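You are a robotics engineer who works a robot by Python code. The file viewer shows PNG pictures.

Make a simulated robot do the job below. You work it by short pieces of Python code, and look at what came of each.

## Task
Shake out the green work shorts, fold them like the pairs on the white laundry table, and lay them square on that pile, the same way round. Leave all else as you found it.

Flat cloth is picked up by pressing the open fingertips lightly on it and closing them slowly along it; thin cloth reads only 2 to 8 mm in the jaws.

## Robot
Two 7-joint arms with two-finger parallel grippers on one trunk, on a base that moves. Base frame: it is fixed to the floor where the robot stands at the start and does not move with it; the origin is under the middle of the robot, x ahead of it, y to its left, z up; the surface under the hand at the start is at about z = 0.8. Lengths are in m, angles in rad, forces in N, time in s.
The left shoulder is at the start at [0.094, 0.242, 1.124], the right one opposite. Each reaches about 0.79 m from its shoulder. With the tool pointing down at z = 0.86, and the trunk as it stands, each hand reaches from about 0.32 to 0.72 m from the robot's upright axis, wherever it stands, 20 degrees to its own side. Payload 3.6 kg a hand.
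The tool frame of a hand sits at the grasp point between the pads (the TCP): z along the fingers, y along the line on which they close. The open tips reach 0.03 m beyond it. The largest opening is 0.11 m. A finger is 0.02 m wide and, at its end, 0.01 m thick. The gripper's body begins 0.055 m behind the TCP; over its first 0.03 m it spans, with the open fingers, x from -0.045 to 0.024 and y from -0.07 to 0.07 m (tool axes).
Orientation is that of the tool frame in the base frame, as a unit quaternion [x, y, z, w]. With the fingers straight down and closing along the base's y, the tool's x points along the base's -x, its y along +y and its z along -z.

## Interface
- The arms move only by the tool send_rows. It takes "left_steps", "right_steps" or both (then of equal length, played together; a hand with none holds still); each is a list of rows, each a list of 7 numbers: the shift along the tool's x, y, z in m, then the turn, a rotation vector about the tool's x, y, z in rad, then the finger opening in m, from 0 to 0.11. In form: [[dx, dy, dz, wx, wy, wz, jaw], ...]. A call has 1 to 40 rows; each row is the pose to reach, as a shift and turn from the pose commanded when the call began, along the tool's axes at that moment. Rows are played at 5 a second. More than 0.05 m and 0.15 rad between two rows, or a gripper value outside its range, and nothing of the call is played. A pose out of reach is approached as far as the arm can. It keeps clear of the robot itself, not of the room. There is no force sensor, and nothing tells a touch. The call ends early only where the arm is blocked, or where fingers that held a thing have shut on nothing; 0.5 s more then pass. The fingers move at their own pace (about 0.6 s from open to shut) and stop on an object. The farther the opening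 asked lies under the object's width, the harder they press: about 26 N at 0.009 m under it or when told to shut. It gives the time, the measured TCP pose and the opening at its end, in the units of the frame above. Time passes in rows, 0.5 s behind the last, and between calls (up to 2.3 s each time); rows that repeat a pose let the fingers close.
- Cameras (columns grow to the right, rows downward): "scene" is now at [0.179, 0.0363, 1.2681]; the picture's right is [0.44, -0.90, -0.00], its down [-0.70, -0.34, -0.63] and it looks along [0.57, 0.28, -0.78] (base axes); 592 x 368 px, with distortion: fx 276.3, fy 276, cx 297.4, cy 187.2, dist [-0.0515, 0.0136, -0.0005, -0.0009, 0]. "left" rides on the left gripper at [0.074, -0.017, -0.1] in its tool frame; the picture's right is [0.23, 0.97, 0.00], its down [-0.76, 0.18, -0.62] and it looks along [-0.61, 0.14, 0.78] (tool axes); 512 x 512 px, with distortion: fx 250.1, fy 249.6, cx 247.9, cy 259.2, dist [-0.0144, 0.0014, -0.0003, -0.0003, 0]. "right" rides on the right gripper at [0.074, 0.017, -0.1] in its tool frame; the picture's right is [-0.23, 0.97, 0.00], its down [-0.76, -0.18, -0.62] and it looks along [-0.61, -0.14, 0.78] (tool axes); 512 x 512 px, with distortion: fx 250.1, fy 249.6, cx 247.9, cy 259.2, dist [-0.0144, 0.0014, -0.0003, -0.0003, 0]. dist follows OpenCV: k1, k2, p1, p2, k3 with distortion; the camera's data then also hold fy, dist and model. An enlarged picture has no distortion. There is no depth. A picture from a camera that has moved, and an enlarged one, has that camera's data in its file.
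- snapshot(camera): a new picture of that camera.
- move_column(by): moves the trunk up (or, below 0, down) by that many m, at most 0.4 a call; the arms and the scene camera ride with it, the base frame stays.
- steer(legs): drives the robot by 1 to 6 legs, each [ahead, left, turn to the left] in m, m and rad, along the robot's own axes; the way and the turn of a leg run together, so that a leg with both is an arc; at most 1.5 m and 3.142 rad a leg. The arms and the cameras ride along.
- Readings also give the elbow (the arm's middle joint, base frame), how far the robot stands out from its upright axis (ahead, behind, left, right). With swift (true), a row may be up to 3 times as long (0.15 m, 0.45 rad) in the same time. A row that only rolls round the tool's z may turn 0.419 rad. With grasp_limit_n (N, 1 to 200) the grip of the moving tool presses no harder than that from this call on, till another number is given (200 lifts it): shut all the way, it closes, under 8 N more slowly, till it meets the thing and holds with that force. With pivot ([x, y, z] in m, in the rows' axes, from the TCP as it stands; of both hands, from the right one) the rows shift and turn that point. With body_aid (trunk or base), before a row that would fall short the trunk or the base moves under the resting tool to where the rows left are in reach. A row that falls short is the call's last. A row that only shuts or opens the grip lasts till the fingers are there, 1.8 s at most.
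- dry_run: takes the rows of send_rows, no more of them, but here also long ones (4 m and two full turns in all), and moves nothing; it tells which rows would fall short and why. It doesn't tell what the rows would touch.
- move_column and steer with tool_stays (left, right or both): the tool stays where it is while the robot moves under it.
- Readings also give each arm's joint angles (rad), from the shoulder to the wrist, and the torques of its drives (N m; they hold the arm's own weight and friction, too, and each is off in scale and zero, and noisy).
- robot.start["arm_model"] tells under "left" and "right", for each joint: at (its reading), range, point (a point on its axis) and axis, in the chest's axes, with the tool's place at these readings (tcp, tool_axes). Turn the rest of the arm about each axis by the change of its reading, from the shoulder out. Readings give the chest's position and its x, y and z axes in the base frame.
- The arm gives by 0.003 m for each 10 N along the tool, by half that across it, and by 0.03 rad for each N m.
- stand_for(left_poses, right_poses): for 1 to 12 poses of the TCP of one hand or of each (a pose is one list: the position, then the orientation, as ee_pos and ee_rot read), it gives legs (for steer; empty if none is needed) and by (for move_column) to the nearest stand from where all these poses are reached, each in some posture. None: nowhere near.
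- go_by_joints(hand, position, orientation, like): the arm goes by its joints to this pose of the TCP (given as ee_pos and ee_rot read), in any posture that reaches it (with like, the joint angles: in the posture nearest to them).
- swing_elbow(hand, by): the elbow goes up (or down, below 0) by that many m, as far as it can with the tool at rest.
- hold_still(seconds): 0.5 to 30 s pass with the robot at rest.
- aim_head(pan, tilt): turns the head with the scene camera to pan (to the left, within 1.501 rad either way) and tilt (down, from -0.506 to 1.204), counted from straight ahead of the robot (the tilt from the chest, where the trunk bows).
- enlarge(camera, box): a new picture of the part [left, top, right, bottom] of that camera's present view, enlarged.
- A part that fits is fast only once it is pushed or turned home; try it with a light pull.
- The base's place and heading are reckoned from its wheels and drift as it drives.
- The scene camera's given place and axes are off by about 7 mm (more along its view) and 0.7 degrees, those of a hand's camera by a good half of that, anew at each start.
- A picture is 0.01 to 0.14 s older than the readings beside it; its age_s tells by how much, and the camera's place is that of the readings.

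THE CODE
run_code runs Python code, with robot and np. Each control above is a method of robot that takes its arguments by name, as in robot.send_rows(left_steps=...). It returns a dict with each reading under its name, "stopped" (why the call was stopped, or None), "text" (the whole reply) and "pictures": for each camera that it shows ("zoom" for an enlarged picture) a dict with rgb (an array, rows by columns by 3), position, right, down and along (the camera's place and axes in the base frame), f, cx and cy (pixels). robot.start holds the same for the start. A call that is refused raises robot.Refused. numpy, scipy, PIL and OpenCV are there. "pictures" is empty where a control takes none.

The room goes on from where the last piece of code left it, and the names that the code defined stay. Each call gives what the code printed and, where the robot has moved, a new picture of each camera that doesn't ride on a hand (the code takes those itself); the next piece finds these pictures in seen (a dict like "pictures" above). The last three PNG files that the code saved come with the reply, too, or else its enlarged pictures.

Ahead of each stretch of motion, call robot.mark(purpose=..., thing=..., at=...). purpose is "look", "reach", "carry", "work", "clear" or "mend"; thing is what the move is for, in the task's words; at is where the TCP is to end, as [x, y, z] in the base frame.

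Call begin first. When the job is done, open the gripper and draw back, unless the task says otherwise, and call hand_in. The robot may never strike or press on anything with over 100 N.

Request:
begin()

```text
The code runs in /workdir/runs/start0.
clock: 0.0
left_ee_pos: [0.3673, 0.4355, 1.0604]
left_ee_rot: [0.0, 1.0, -0.001, 0.005]
left_opening: 0.11
left_joint angles: [1.082, 1.525, -0.41, 2.072, 2.854, -2.618, 1.651]
left_joint torques: [5.17, 7.64, 6.03, -0.44, 0.16, -0.01, -0.12]
left_elbow: [0.1299, 0.5529, 1.128]
right_ee_pos: [0.4746, -0.0082, 0.9847]
right_ee_rot: [0.0, 1.0, 0.003, 0.001]
right_opening: 0.11
right_joint angles: [1.934, 0.246, -1.597, 1.662, 2.33, -1.901, 2.023]
right_joint torques: [14.44, 0.43, 5.78, -2.04, -0.1, 0.11, 0.02]
right_elbow: [0.4, -0.2889, 1.1709]
trunk travel left (down, up): [-0.241, 0.522]
robot x, y, heading: [0.0042, 0.0044, -0.0]
stands out: [0.53, 0.31, 0.62, 0.34]
chest position: [0.0744, 0.0003, 1.1279]
chest axes: [[0.9786, 0.0, -0.2059], [0.0, 1.0, -0.0002], [0.2059, 0.0002, 0.9786]]
head pan, tilt: [0.459, 0.887]
at 0 s; pictures: scene
```

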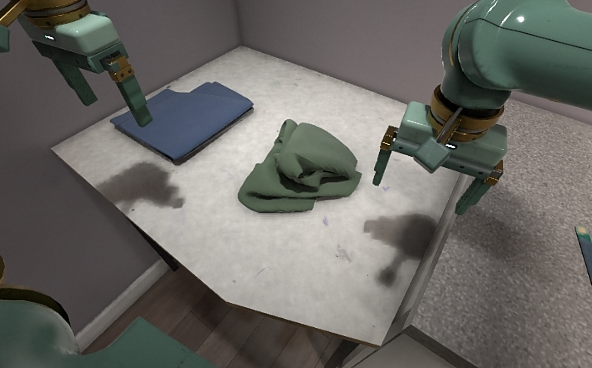

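```python
import numpy as np, cv2
from PIL import Image
print(robot.start.keys())
for k,v in robot.start.items():
    if k not in('pictures','text'): print(k,v)
P=robot.start['pictures']['scene']
print({k:v for k,v in P.items() if k!='rgb'})
z1=robot.enlarge(camera='scene',box=[90,60,270,180])['pictures']['zoom']
z2=robot.enlarge(camera='scene',box=[220,105,380,225])['pictures']['zoom']
print({k:v for k,v in z1.items() if k!='rgb'}, z1['rgb'].shape)
L=robot.snapshot(camera='left')['pictures']['left']; R=robot.snapshot(camera='right')['pictures']['right']
Image.fromarray(z1['rgb']).save('z1.png');Image.fromarray(z2['rgb']).save('z2.png')
Image.fromarray(np.hstack([L['rgb'],R['rgb']])).save('h.png')
```

```text
dict_keys(['stopped', 'text', 'clock', 'left_ee_pos', 'left_ee_rot', 'left_opening', 'left_joint angles', 'left_joint torques', 'left_elbow', 'right_ee_pos', 'right_ee_rot', 'right_opening', 'right_joint angles', 'right_joint torques', 'right_elbow', 'trunk travel left (down, up)', 'robot x, y, heading', 'stands out', 'chest position', 'chest axes', 'head pan, tilt', 'pictures', 'arm_model'])
stopped None
clock 0.0
left_ee_pos [0.3673, 0.4355, 1.0604]
left_ee_rot [0.0, 1.0, -0.001, 0.005]
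left_opening 0.11
left_joint angles [1.082, 1.525, -0.41, 2.072, 2.854, -2.618, 1.651]
left_joint torques [5.17, 7.64, 6.03, -0.44, 0.16, -0.01, -0.12]
left_elbow [0.1299, 0.5529, 1.128]
right_ee_pos [0.4746, -0.0082, 0.9847]
right_ee_rot [0.0, 1.0, 0.003, 0.001]
right_opening 0.11
right_joint angles [1.934, 0.246, -1.597, 1.662, 2.33, -1.901, 2.023]
right_joint torques [14.44, 0.43, 5.78, -2.04, -0.1, 0.11, 0.02]
right_elbow [0.4, -0.2889, 1.1709]
trunk travel left (down, up) [-0.241, 0.522]
robot x, y, heading [0.0042, 0.0044, -0.0]
stands out [0.53, 0.31, 0.62, 0.34]
chest position [0.0744, 0.0003, 1.1279]
chest axes [[0.9786, 0.0, -0.2059], [0.0, 1.0, -0.0002], [0.2059, 0.0002, 0.9786]]
head pan, tilt [0.459, 0.887]
arm_model {'left': {'at': [1.0828, 1.52524, -0.41085, 2.07153, 2.85449, -2.61834, 1.65091], 'range': [[-1.15192, 2.96706], [-0.40143, 2.56563], [-2.56563, 2.56563], [0.03491, 2.51327], [-2.86234, 2.86234], [-2.86234, 2.86234], [-3.00197, 3.00197]], 'point': [[0.0193, 0.1735, 0.0002], [0.0193, 0.2415, 0.0002], [0.0231, 0.335, -0.0018], [0.0547, 0.5526, 0.0118], [0.1281, 0.5323, 0.0713], [0.2586, 0.4352, 0.1803], [0.2705, 0.4351, 0.1266]], 'axis': [[0.0, -1.0, -0.0002], [0.4684, -0.0002, 0.8835], [-0.0402, -0.999, 0.0211], [0.6222, -0.0415, -0.7818], [-0.6666, 0.4956, -0.5568], [-0.9508, 0.0697, 0.3019], [-0.2159, 0.0008, 0.9764]], 'slides': [False, False, False, False, False, False, False], 'tcp': [0.2996, 0.435, -0.0052], 'tool_axes': [[-0.9764, 0.0, -0.2159], [0.0002, 1.0, -0.0008], [0.2159, -0.0008, -0.9764]]}, 'right': {'at': [1.93313, 0.24609, -1.59663, 1.66155, 2.33019, -1.89997, 2.02284], 'range': [[-1.15192, 2.96706], [-0.40143, 2.56563], [-2.56563, 2.56563], [0.03491, 2.51327], [-2.86234, 2.86234], [-2.86234, 2.86234], [-3.00197, 3.00197]], 'point':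 [[0.0193, -0.1739, 0.0001], [0.0193, -0.2419, 0.0001], [0.1042, -0.2647, 0.0323], [0.3091, -0.2897, 0.1093], [0.3503, -0.2032, 0.1224], [0.3804, -0.0098, 0.1284], [0.3919, -0.0094, 0.0747]], 'axis': [[0.0, -1.0, -0.0002], [0.355, 0.0002, -0.9349], [0.9067, -0.2437, 0.3442], [-0.349, 0.0249, 0.9368], [0.1537, 0.9876, 0.031], [0.8655, 0.3819, -0.3241], [0.209, 0.0061, -0.9779]], 'slides': [False, False, False, False, False, False, False], 'tcp': [0.4201, -0.0086, -0.0574], 'tool_axes': [[-0.9779, -0.0007, -0.209], [-0.002, 1.0, 0.0058], [0.209, 0.0061, -0.9779]]}}
{'position': array([0.179 , 0.0363, 1.2681]), 'right': array([ 4.427e-01, -8.967e-01, -1.000e-04]), 'down': array([-0.6956, -0.3434, -0.631 ]), 'along': array([ 0.5657,  0.2794, -0.7758]), 'f': 276.3, 'cx': 297.4, 'cy': 187.2, 'fy': 276.0, 'dist': array([-0.0515,  0.0136, -0.0005, -0.0009,  0.    ]), 'model': 'radial', 'age_s': 0.049}
{'position': array([0.179 , 0.0363, 1.2681]), 'right': array([ 4.427e-01, -8.967e-01, -1.000e-04]), 'down': array([-0.6956, -0.3434, -0.631 ]), 'along': array([ 0.5657,  0.2794, -0.7758]), 'f': 830.6, 'cx': 658.4, 'cy': 394.7, 'age_s': 0.049} (373, 592, 3)
at 0 s; pictures: z1.png, z2.png, h.png
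```

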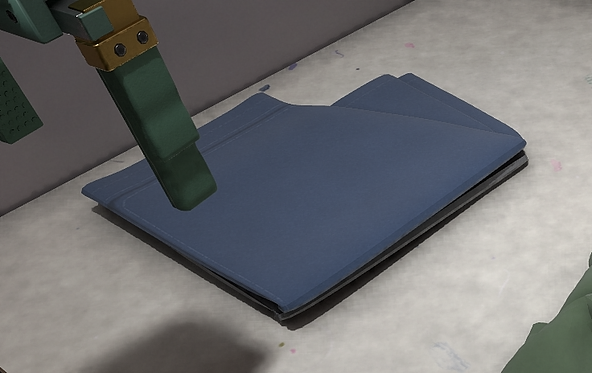

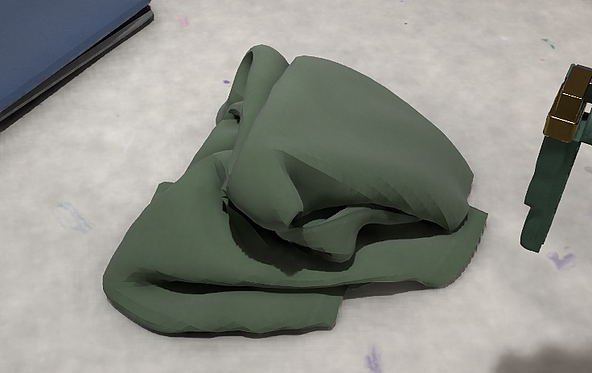

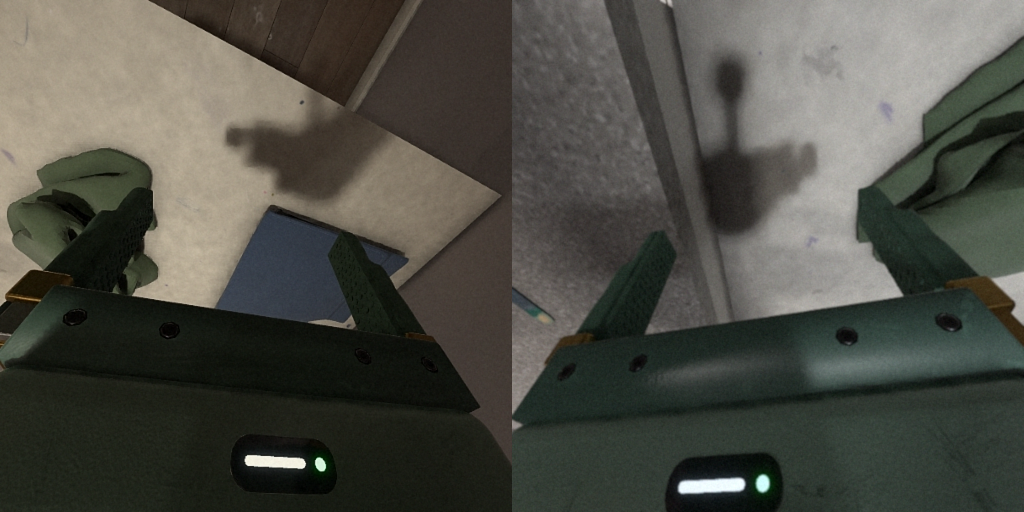

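```python
from scipy.spatial.transform import Rotation as Rot
def K_of(P):
    return np.array([[P['f'],0,P['cx']],[0,P.get('fy',P['f']),P['cy']],[0,0,1.]]), np.array(P.get('dist',np.zeros(5)),float)
def Rc(P): return np.array([P['right'],P['down'],P['along']],float)
def proj(P,X):
    X=np.atleast_2d(np.array(X,float)); K,d=K_of(P)
    c=(X-np.array(P['position']))@Rc(P).T
    x=c[:,0]/c[:,2];y=c[:,1]/c[:,2];r2=x*x+y*y
    k=1+d[0]*r2+d[1]*r2**2+d[4]*r2**3
    xd=x*k+2*d[2]*x*y+d[3]*(r2+2*x*x); yd=y*k+d[2]*(r2+2*y*y)+2*d[3]*x*y
    uv=np.stack([K[0,0]*xd+K[0,2],K[1,1]*yd+K[1,2]],1)
    uv[(c[:,2]<=0.01)|(r2>4)]=-1e4
    return uv
def ray(P,uv):
    K,d=K_of(P)
    n=cv2.undistortPoints(np.array(uv,float).reshape(-1,1,2),K,d).reshape(-1,2)
    v=np.c_[n,np.ones(len(n))]@Rc(P)
    return v/np.linalg.norm(v,axis=1,keepdims=True)
def onz(P,uv,z):
    v=ray(P,uv);o=np.array(P['position']);t=(z-o[2])/v[:,2]
    return o+v*t[:,None]
def tri(obs):
    A=np.zeros((3,3));b=np.zeros(3)
    for P,uv in obs:
        v=ray(P,uv)[0];M=np.eye(3)-np.outer(v,v);A+=M;b+=M@np.array(P['position'])
    X=np.linalg.solve(A,b)
    return X,[np.round(proj(P,X)[0]-uv,1) for P,uv in obs]
def top(P,z,xr=(0.15,1.15),yr=(-0.3,1.0),s=800,grid=True):
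    # up = +x, left = +y
    H=int((xr[1]-xr[0])*s);W=int((yr[1]-yr[0])*s)
    xs=xr[1]-np.arange(H)/s; ys=yr[1]-np.arange(W)/s
    X,Y=np.meshgrid(xs,ys,indexing='ij')
    uv=proj(P,np.c_[X.ravel(),Y.ravel(),np.full(X.size,z)]).astype(np.float32).reshape(H,W,2)
    im=cv2.remap(np.ascontiguousarray(P['rgb']),uv[...,0],uv[...,1],cv2.INTER_CUBIC)
    if grid:
        ov=im.copy()
        for x in np.arange(np.ceil(xr[0]*10)/10,xr[1],0.1):
            r=int(round((xr[1]-x)*s));cv2.line(ov,(0,r),(W,r),(255,255,0),1);cv2.putText(im,'%.1f'%x,(2,r-2),0,0.45,(255,255,0),1);cv2.putText(ov,'%.1f'%x,(2,r-2),0,0.45,(255,255,0),1)
        for y in np.arange(np.ceil(yr[0]*10)/10,yr[1],0.1):
            c=int(round((yr[1]-y)*s));cv2.line(ov,(c,0),(c,H),(255,255,0),1);cv2.putText(im,'%.1f'%y,(c+2,12),0,0.45,(255,255,0),1);cv2.putText(ov,'%.1f'%y,(c+2,12),0,0.45,(255,255,0),1)
        im=cv2.addWeighted(im,0.7,ov,0.3,0)
    return im
def save(im,n): Image.fromarray(im).save(n)
S0=P;L0=L;R0=R
save(top(S0,0.8),'t.png'); save(top(L0,0.8),'tl.png'); save(top(R0,0.8),'tr.png')
print(onz(S0,[[51,148],[241,45],[227,302],[381,346],[463,178]],0.8))
```

```text
[[ 0.35692644  0.82793297  0.8       ]
 [ 1.05772723  0.71214132  0.8       ]
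 [ 0.25039003  0.20072689  0.8       ]
 [ 0.2988594  -0.04537305  0.8       ]
 [ 0.71230386 -0.12303803  0.8       ]]
at 0 s; pictures: t.png, tl.png, tr.png
```

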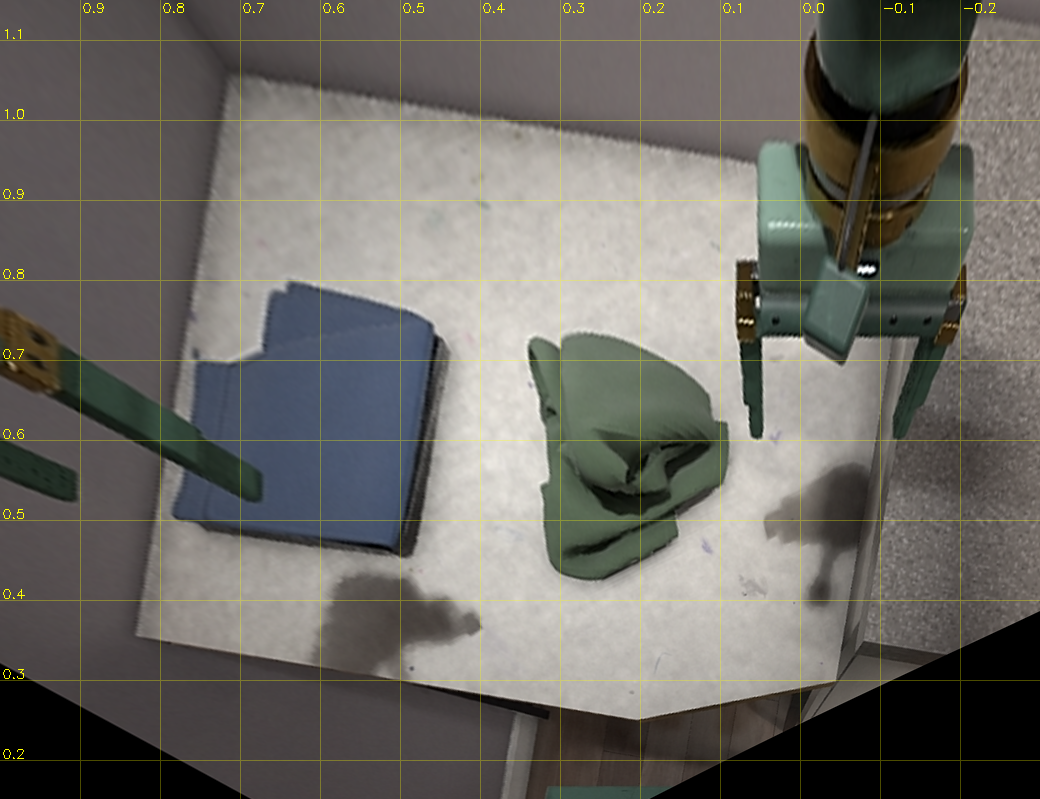

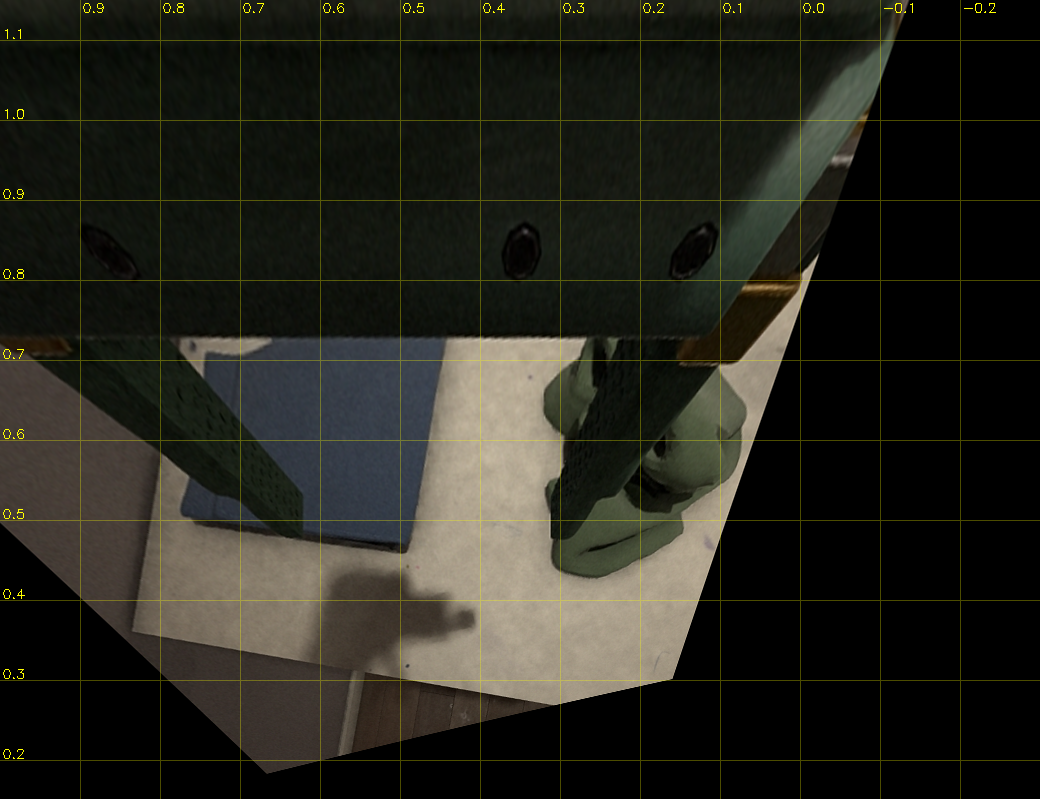

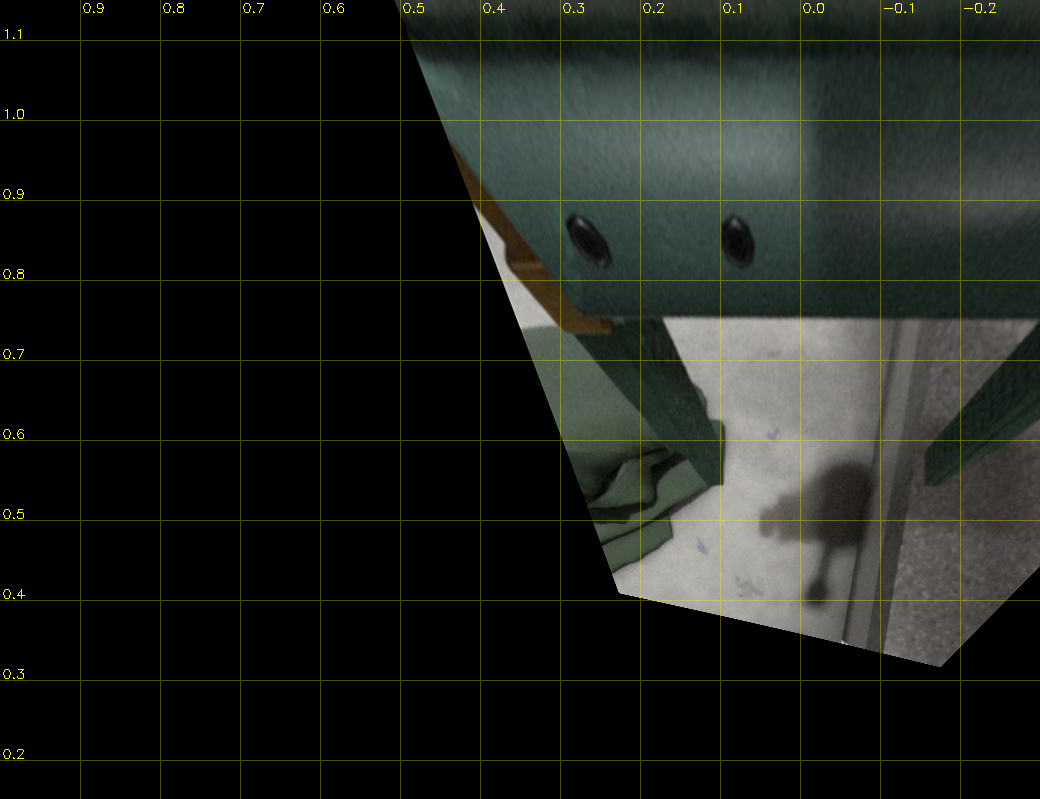

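```python
def zoom(cam,box): return robot.enlarge(camera=cam,box=list(map(int,box)))['pictures']['zoom']
a=zoom('scene',[160,72,260,134]);b=zoom('scene',[100,92,200,170]);c=zoom('left',[250,190,420,330])
for n,p in zip('abc',(a,b,c)):
    print(p['rgb'].shape)
    im=p['rgb'].astype(float);im=(255*(im/255)**0.7).astype(np.uint8)
    save(cv2.resize(im,None,fx=2,fy=2,interpolation=cv2.INTER_CUBIC),n+'.png')
```

```text
(373, 592, 3)
(373, 592, 3)
(512, 512, 3)
at 0 s; pictures: a.png, b.png, c.png
```

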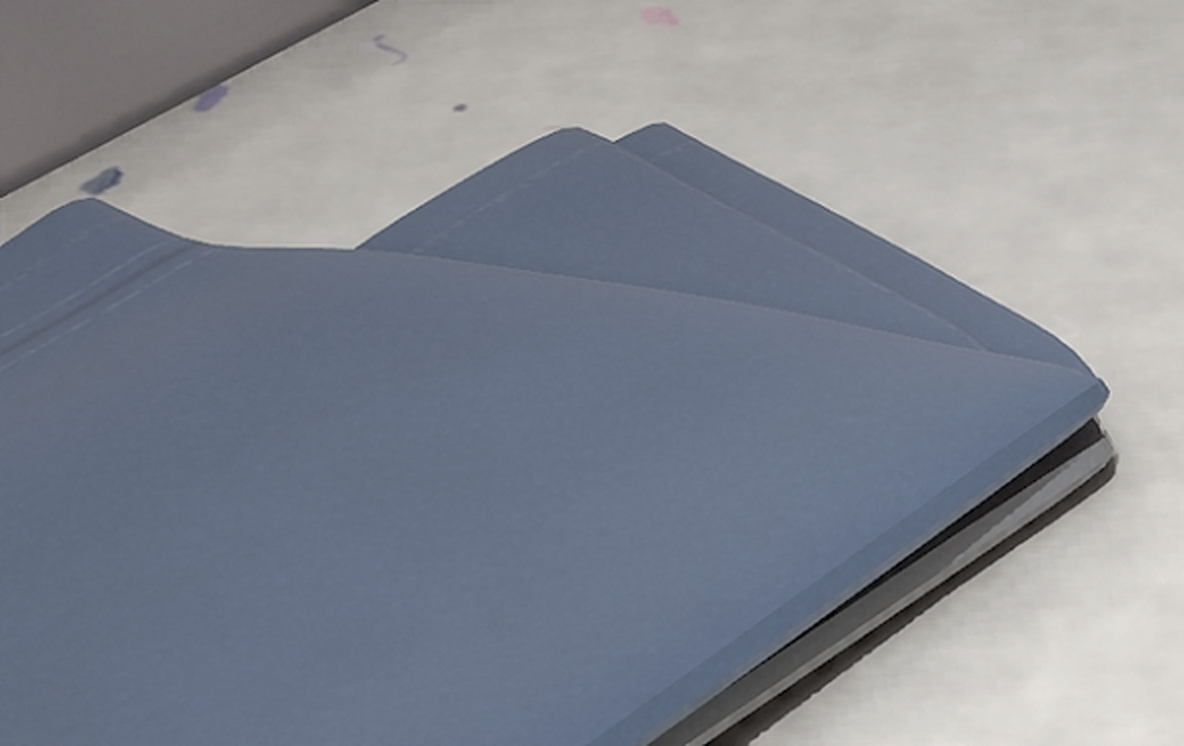

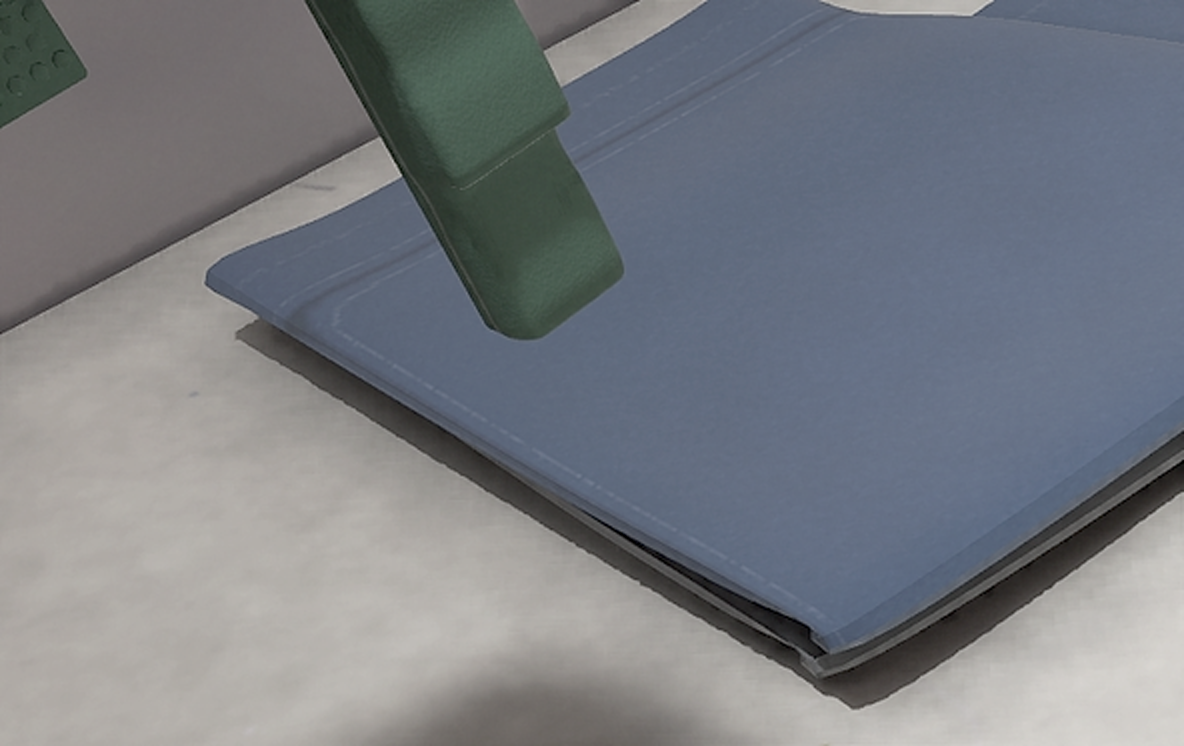

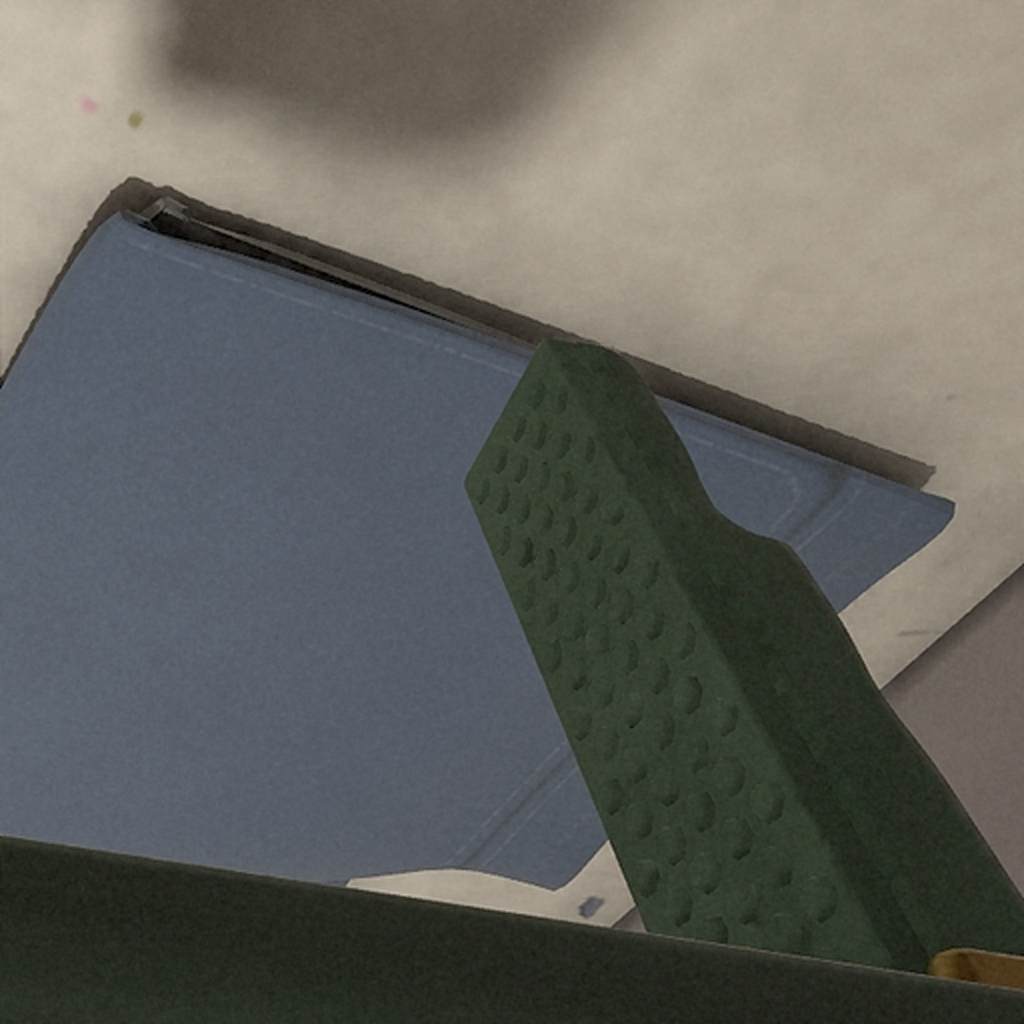

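```python
def br(p,g=0.65,k=2):
    im=p['rgb'].astype(float);im=(255*(im/255)**g).astype(np.uint8)
    return cv2.resize(im,None,fx=k,fy=k,interpolation=cv2.INTER_CUBIC)
a=zoom('scene',[265,112,365,175]);b=zoom('scene',[232,150,365,218]);c=zoom('left',[0,140,170,300])
for n,p in zip('abc',(a,b,c)): save(br(p),n+'.png')
```

```text
at 0 s; pictures: a.png, b.png, c.png
```

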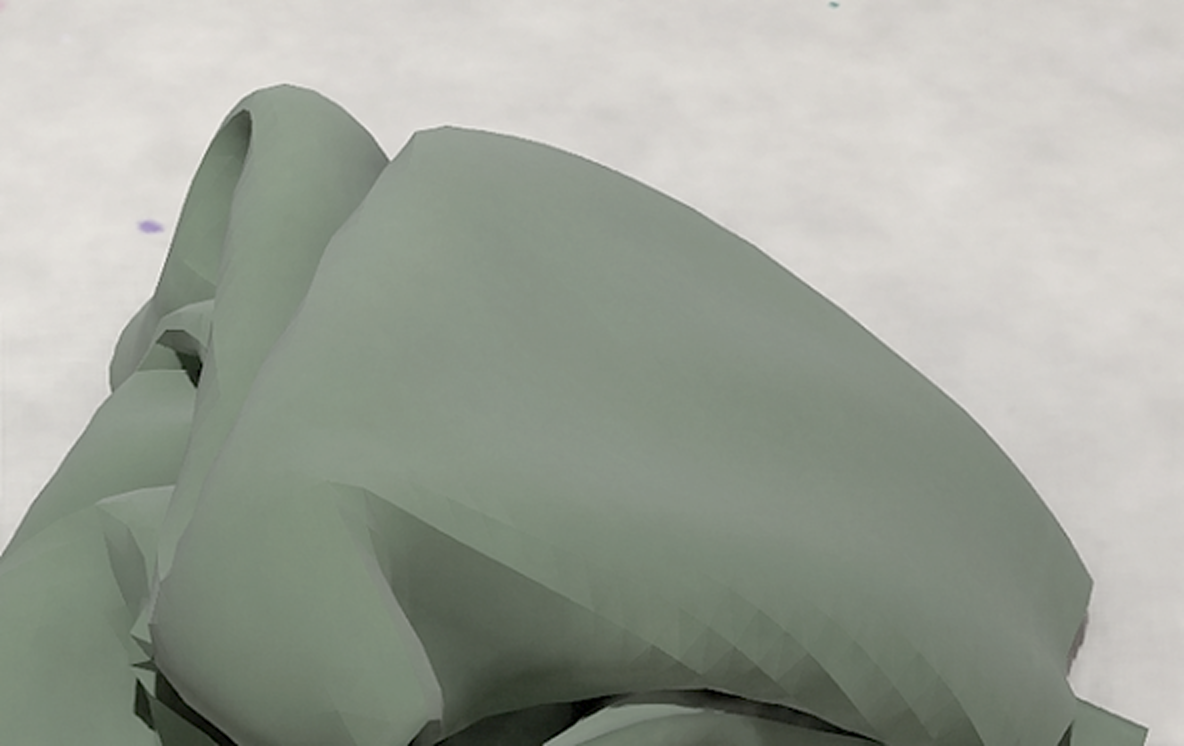

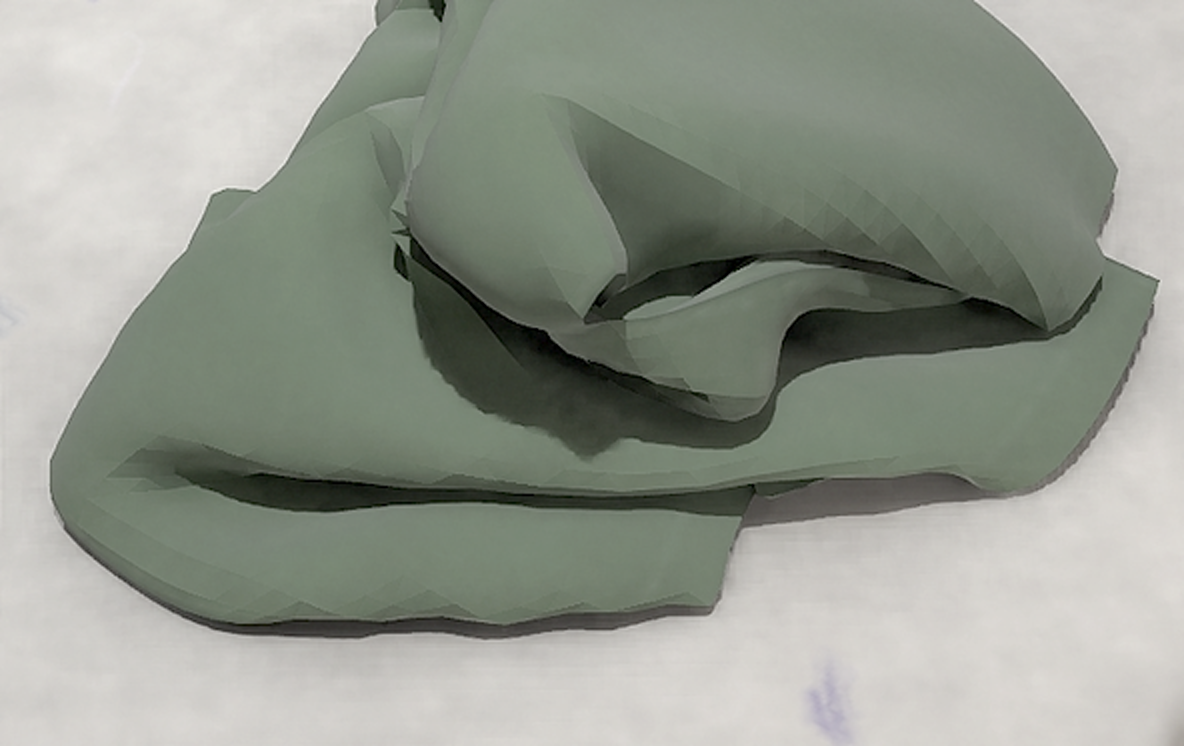

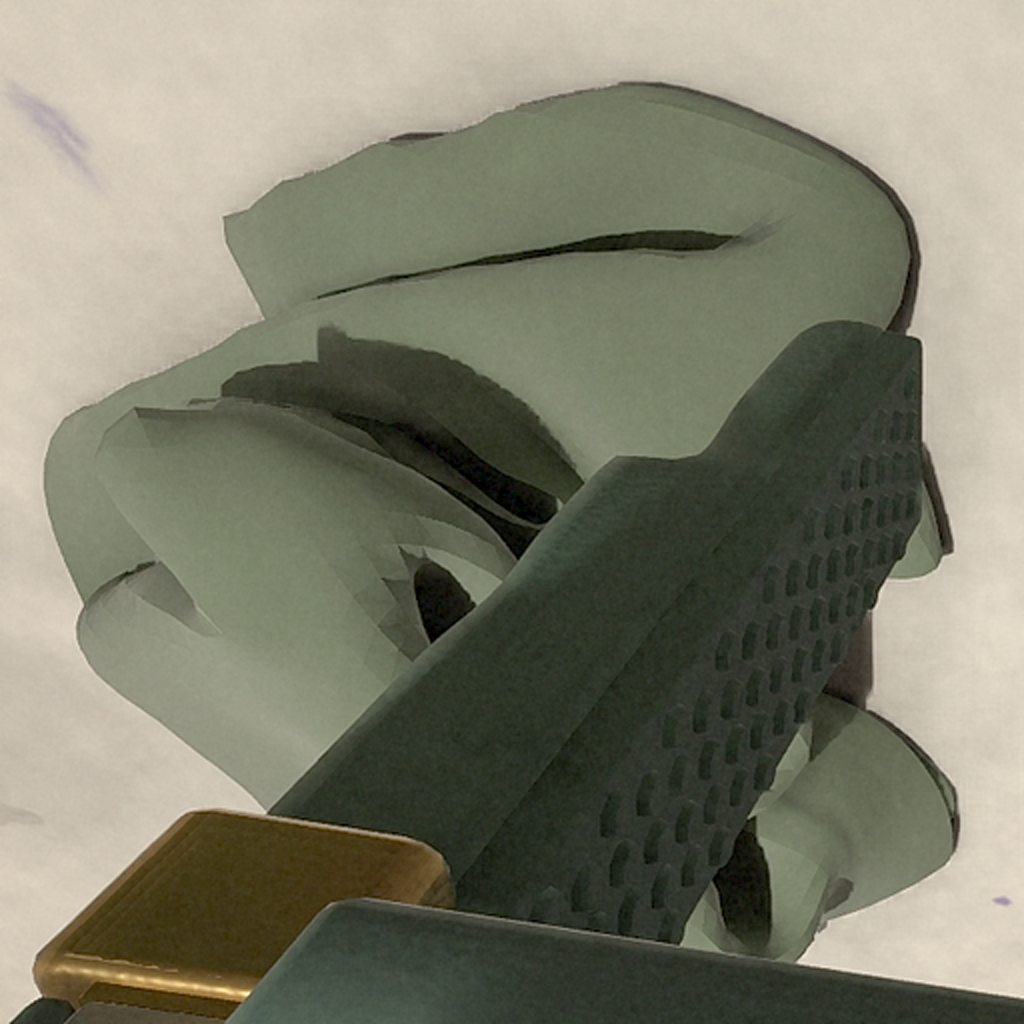

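```python
a=zoom('right',[340,30,512,290]);b=zoom('scene',[270,150,350,200]);c=zoom('scene',[262,112,322,162])
for n,p in zip('abc',(a,b,c)): save(br(p),n+'.png')
```

```text
at 0 s; pictures: a.png, b.png, c.png
```

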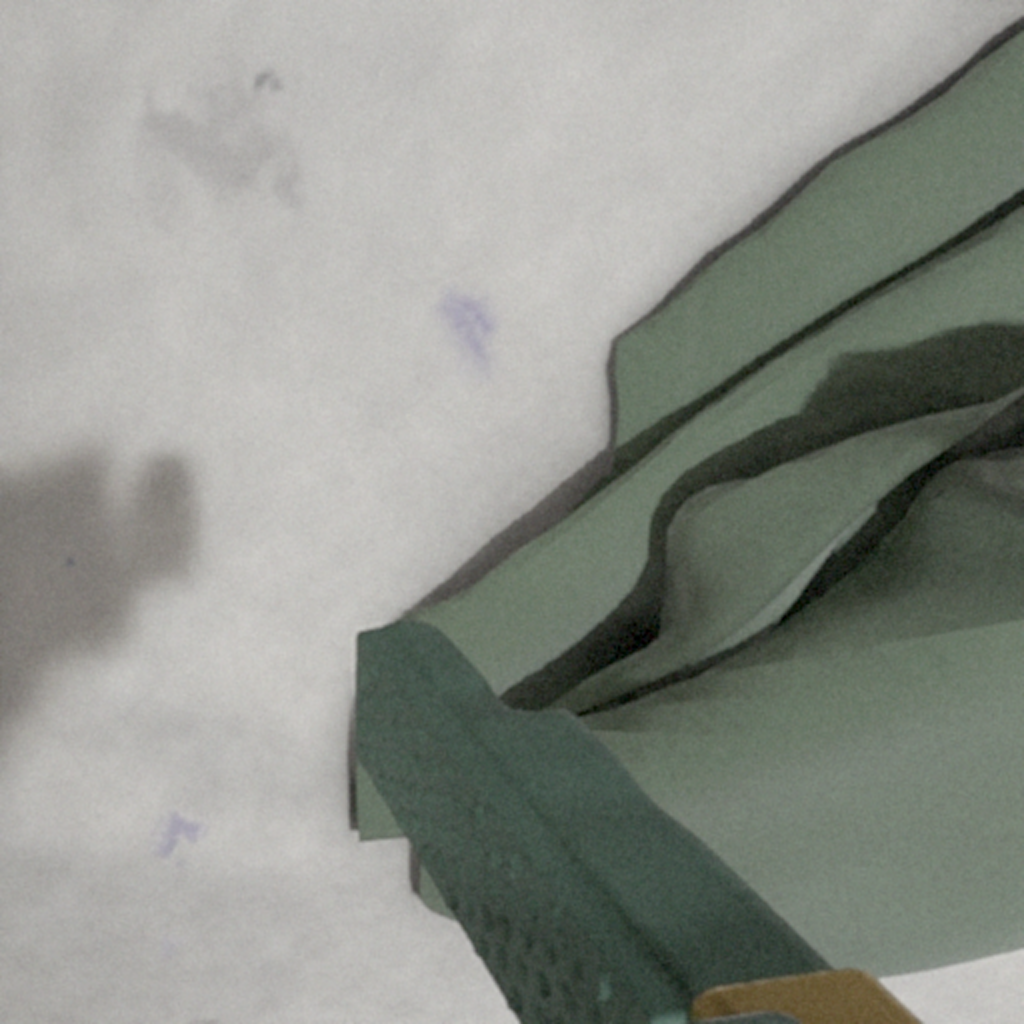

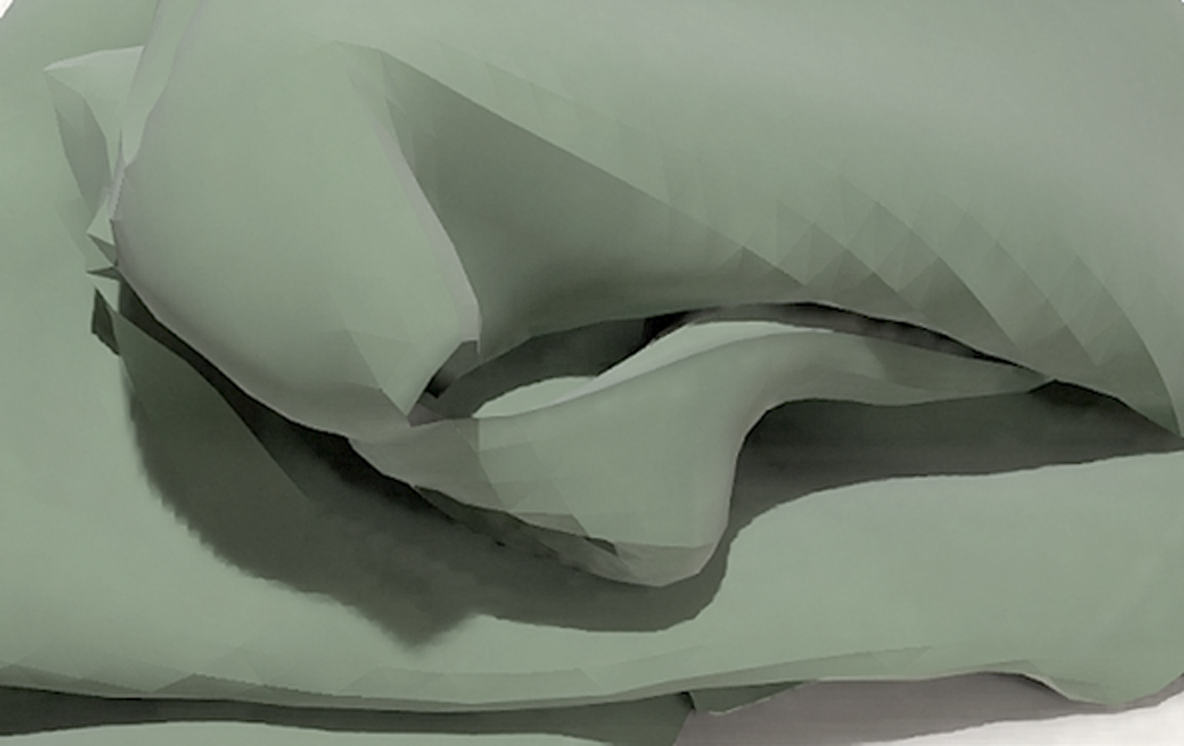

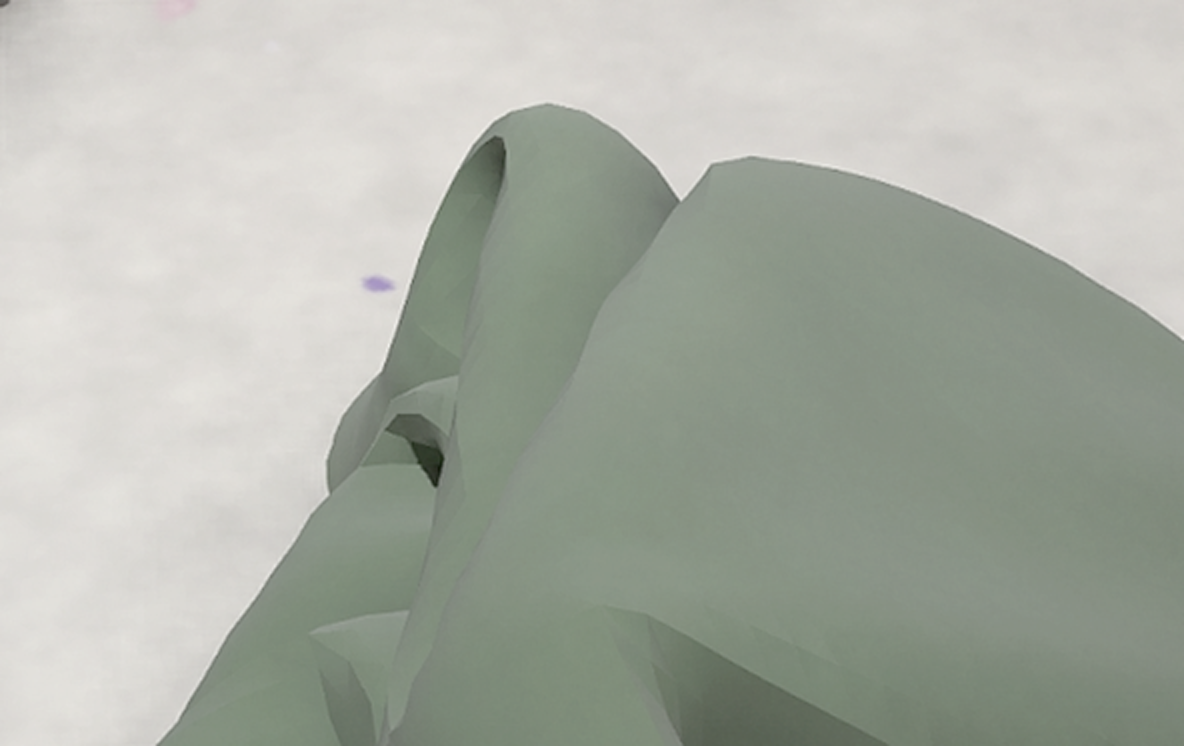

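```python
def enh(p,k=2,gain=8,s1=1.0,s2=8):
    im=p['rgb'].astype(np.float32) if isinstance(p,dict) else p.astype(np.float32)
    g=np.log(im.mean(2)+5)
    d=cv2.GaussianBlur(g,(0,0),s1)-cv2.GaussianBlur(g,(0,0),s2)
    o=np.clip(128+d*gain*128,0,255).astype(np.uint8)
    return cv2.resize(o,None,fx=k,fy=k,interpolation=cv2.INTER_CUBIC)
a=zoom('scene',[265,112,365,175]);b=zoom('scene',[270,160,370,222]);c=zoom('scene',[230,150,330,215])
for n,p in zip('abc',(a,b,c)): save(enh(p,gain=14,s2=5),n+'.png')
```

```text
at 0 s; pictures: a.png, b.png, c.png
```

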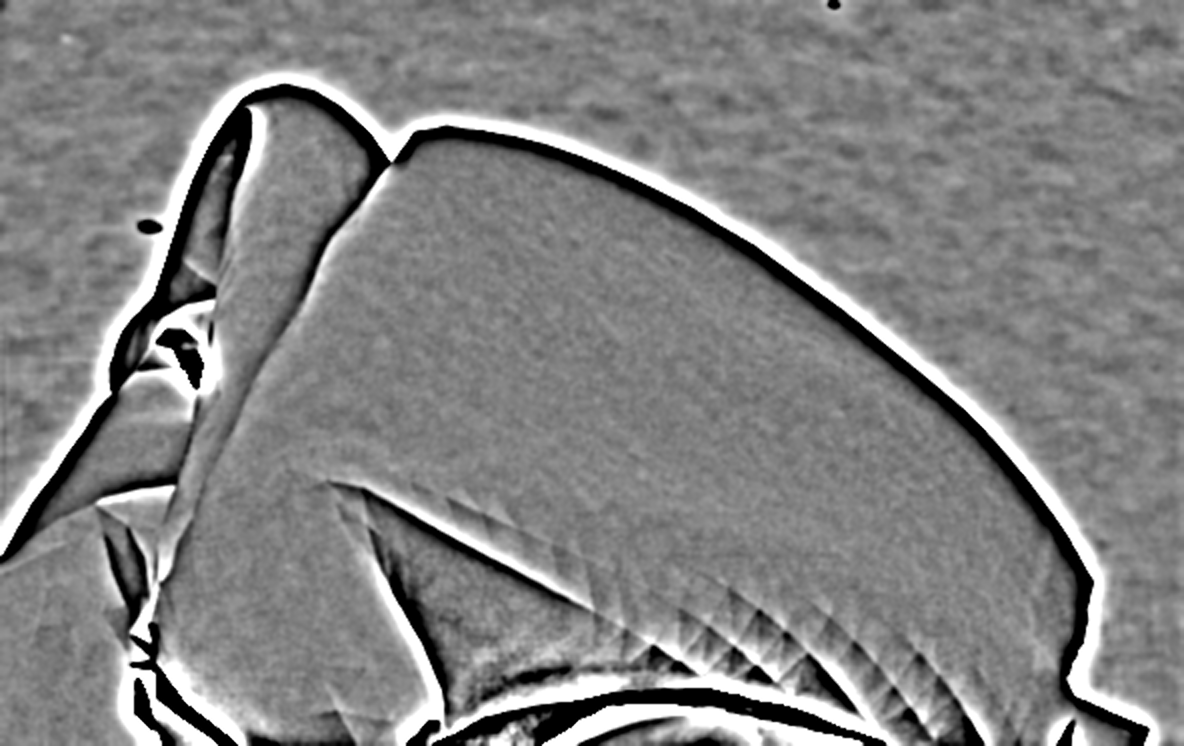

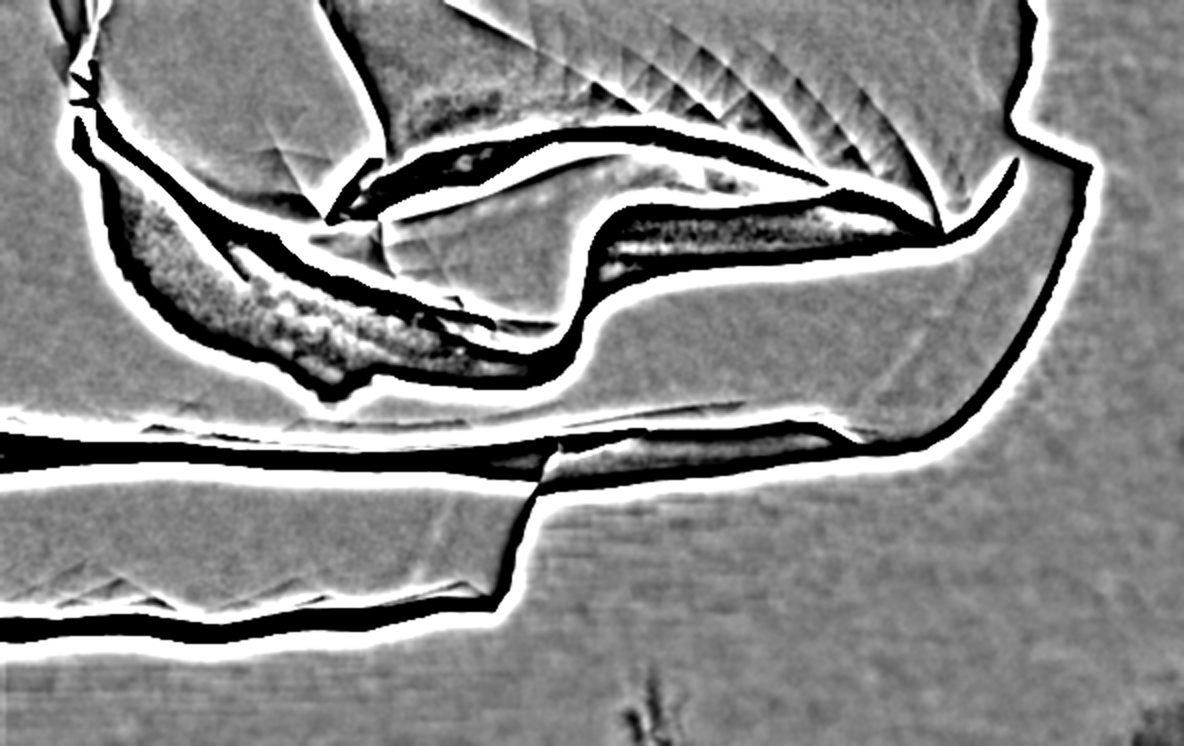

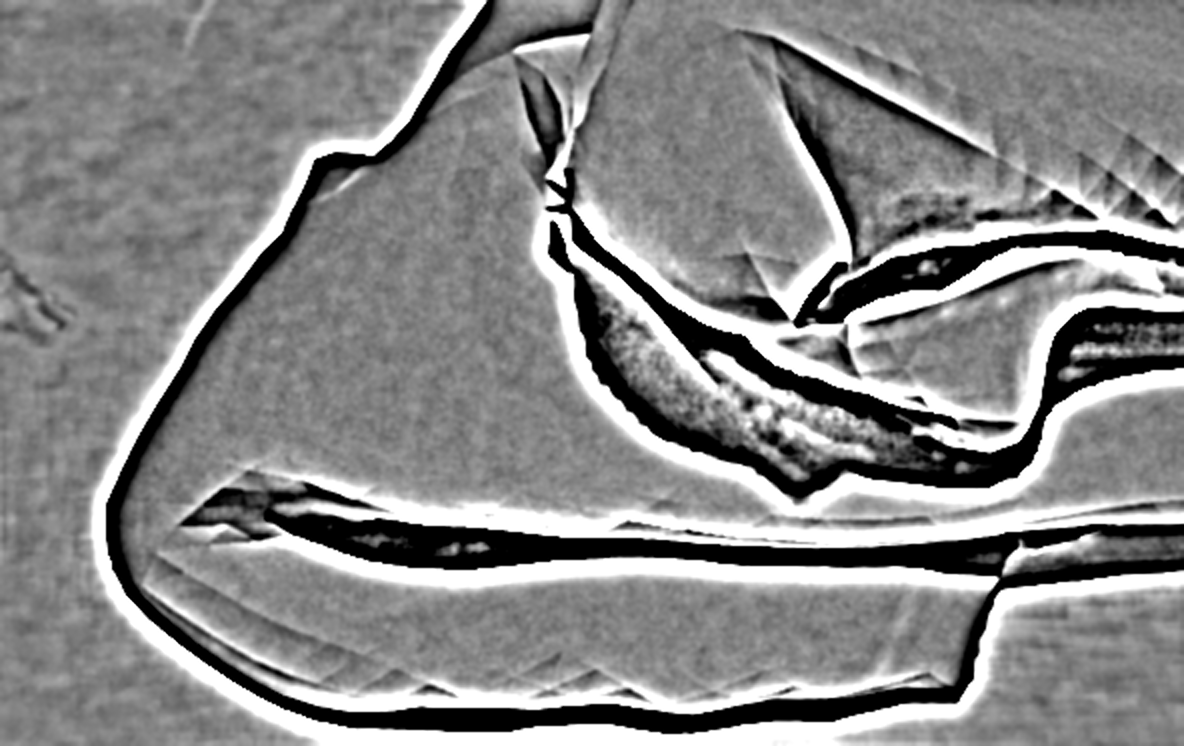

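```python
robot.mark(purpose='look',thing='room beside the laundry table',at=[0.4746,-0.0082,0.9847])
r=robot.aim_head(pan=-0.45,tilt=0.85); S1=robot.snapshot(camera='scene')['pictures']['scene']
r=robot.aim_head(pan=1.15,tilt=0.85); S2=robot.snapshot(camera='scene')['pictures']['scene']
save(br(S1,0.8),'a.png');save(br(S2,0.8),'b.png')
print(r['text'])
```

```text
clock: 3.7
left_ee_pos: [0.3676, 0.4355, 1.0602]
left_ee_rot: [0.0, 1.0, -0.001, 0.004]
left_opening: 0.11
left_joint angles: [1.084, 1.524, -0.412, 2.07, 2.855, -2.621, 1.653]
left_joint torques: [5.16, 7.28, 6.05, -0.47, 0.17, -0.01, -0.12]
left_elbow: [0.1309, 0.5531, 1.1281]
right_ee_pos: [0.4746, -0.0084, 0.9849]
right_ee_rot: [0.0, 1.0, 0.003, 0.001]
right_opening: 0.11
right_joint angles: [1.934, 0.246, -1.597, 1.662, 2.332, -1.901, 2.023]
right_joint torques: [14.4, 0.54, 5.86, -2.02, -0.1, 0.13, 0.02]
right_elbow: [0.4, -0.29, 1.1709]
trunk travel left (down, up): [-0.241, 0.522]
robot x, y, heading: [0.0042, 0.0044, -0.0]
stands out: [0.53, 0.31, 0.62, 0.35]
chest position: [0.0744, 0.0003, 1.1279]
chest axes: [[0.9786, 0.0, -0.2059], [0.0, 1.0, -0.0002], [0.2059, 0.0002, 0.9786]]
head pan, tilt: [1.15, 0.85]
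at 4 s; pictures: scene, a.png, b.png
```

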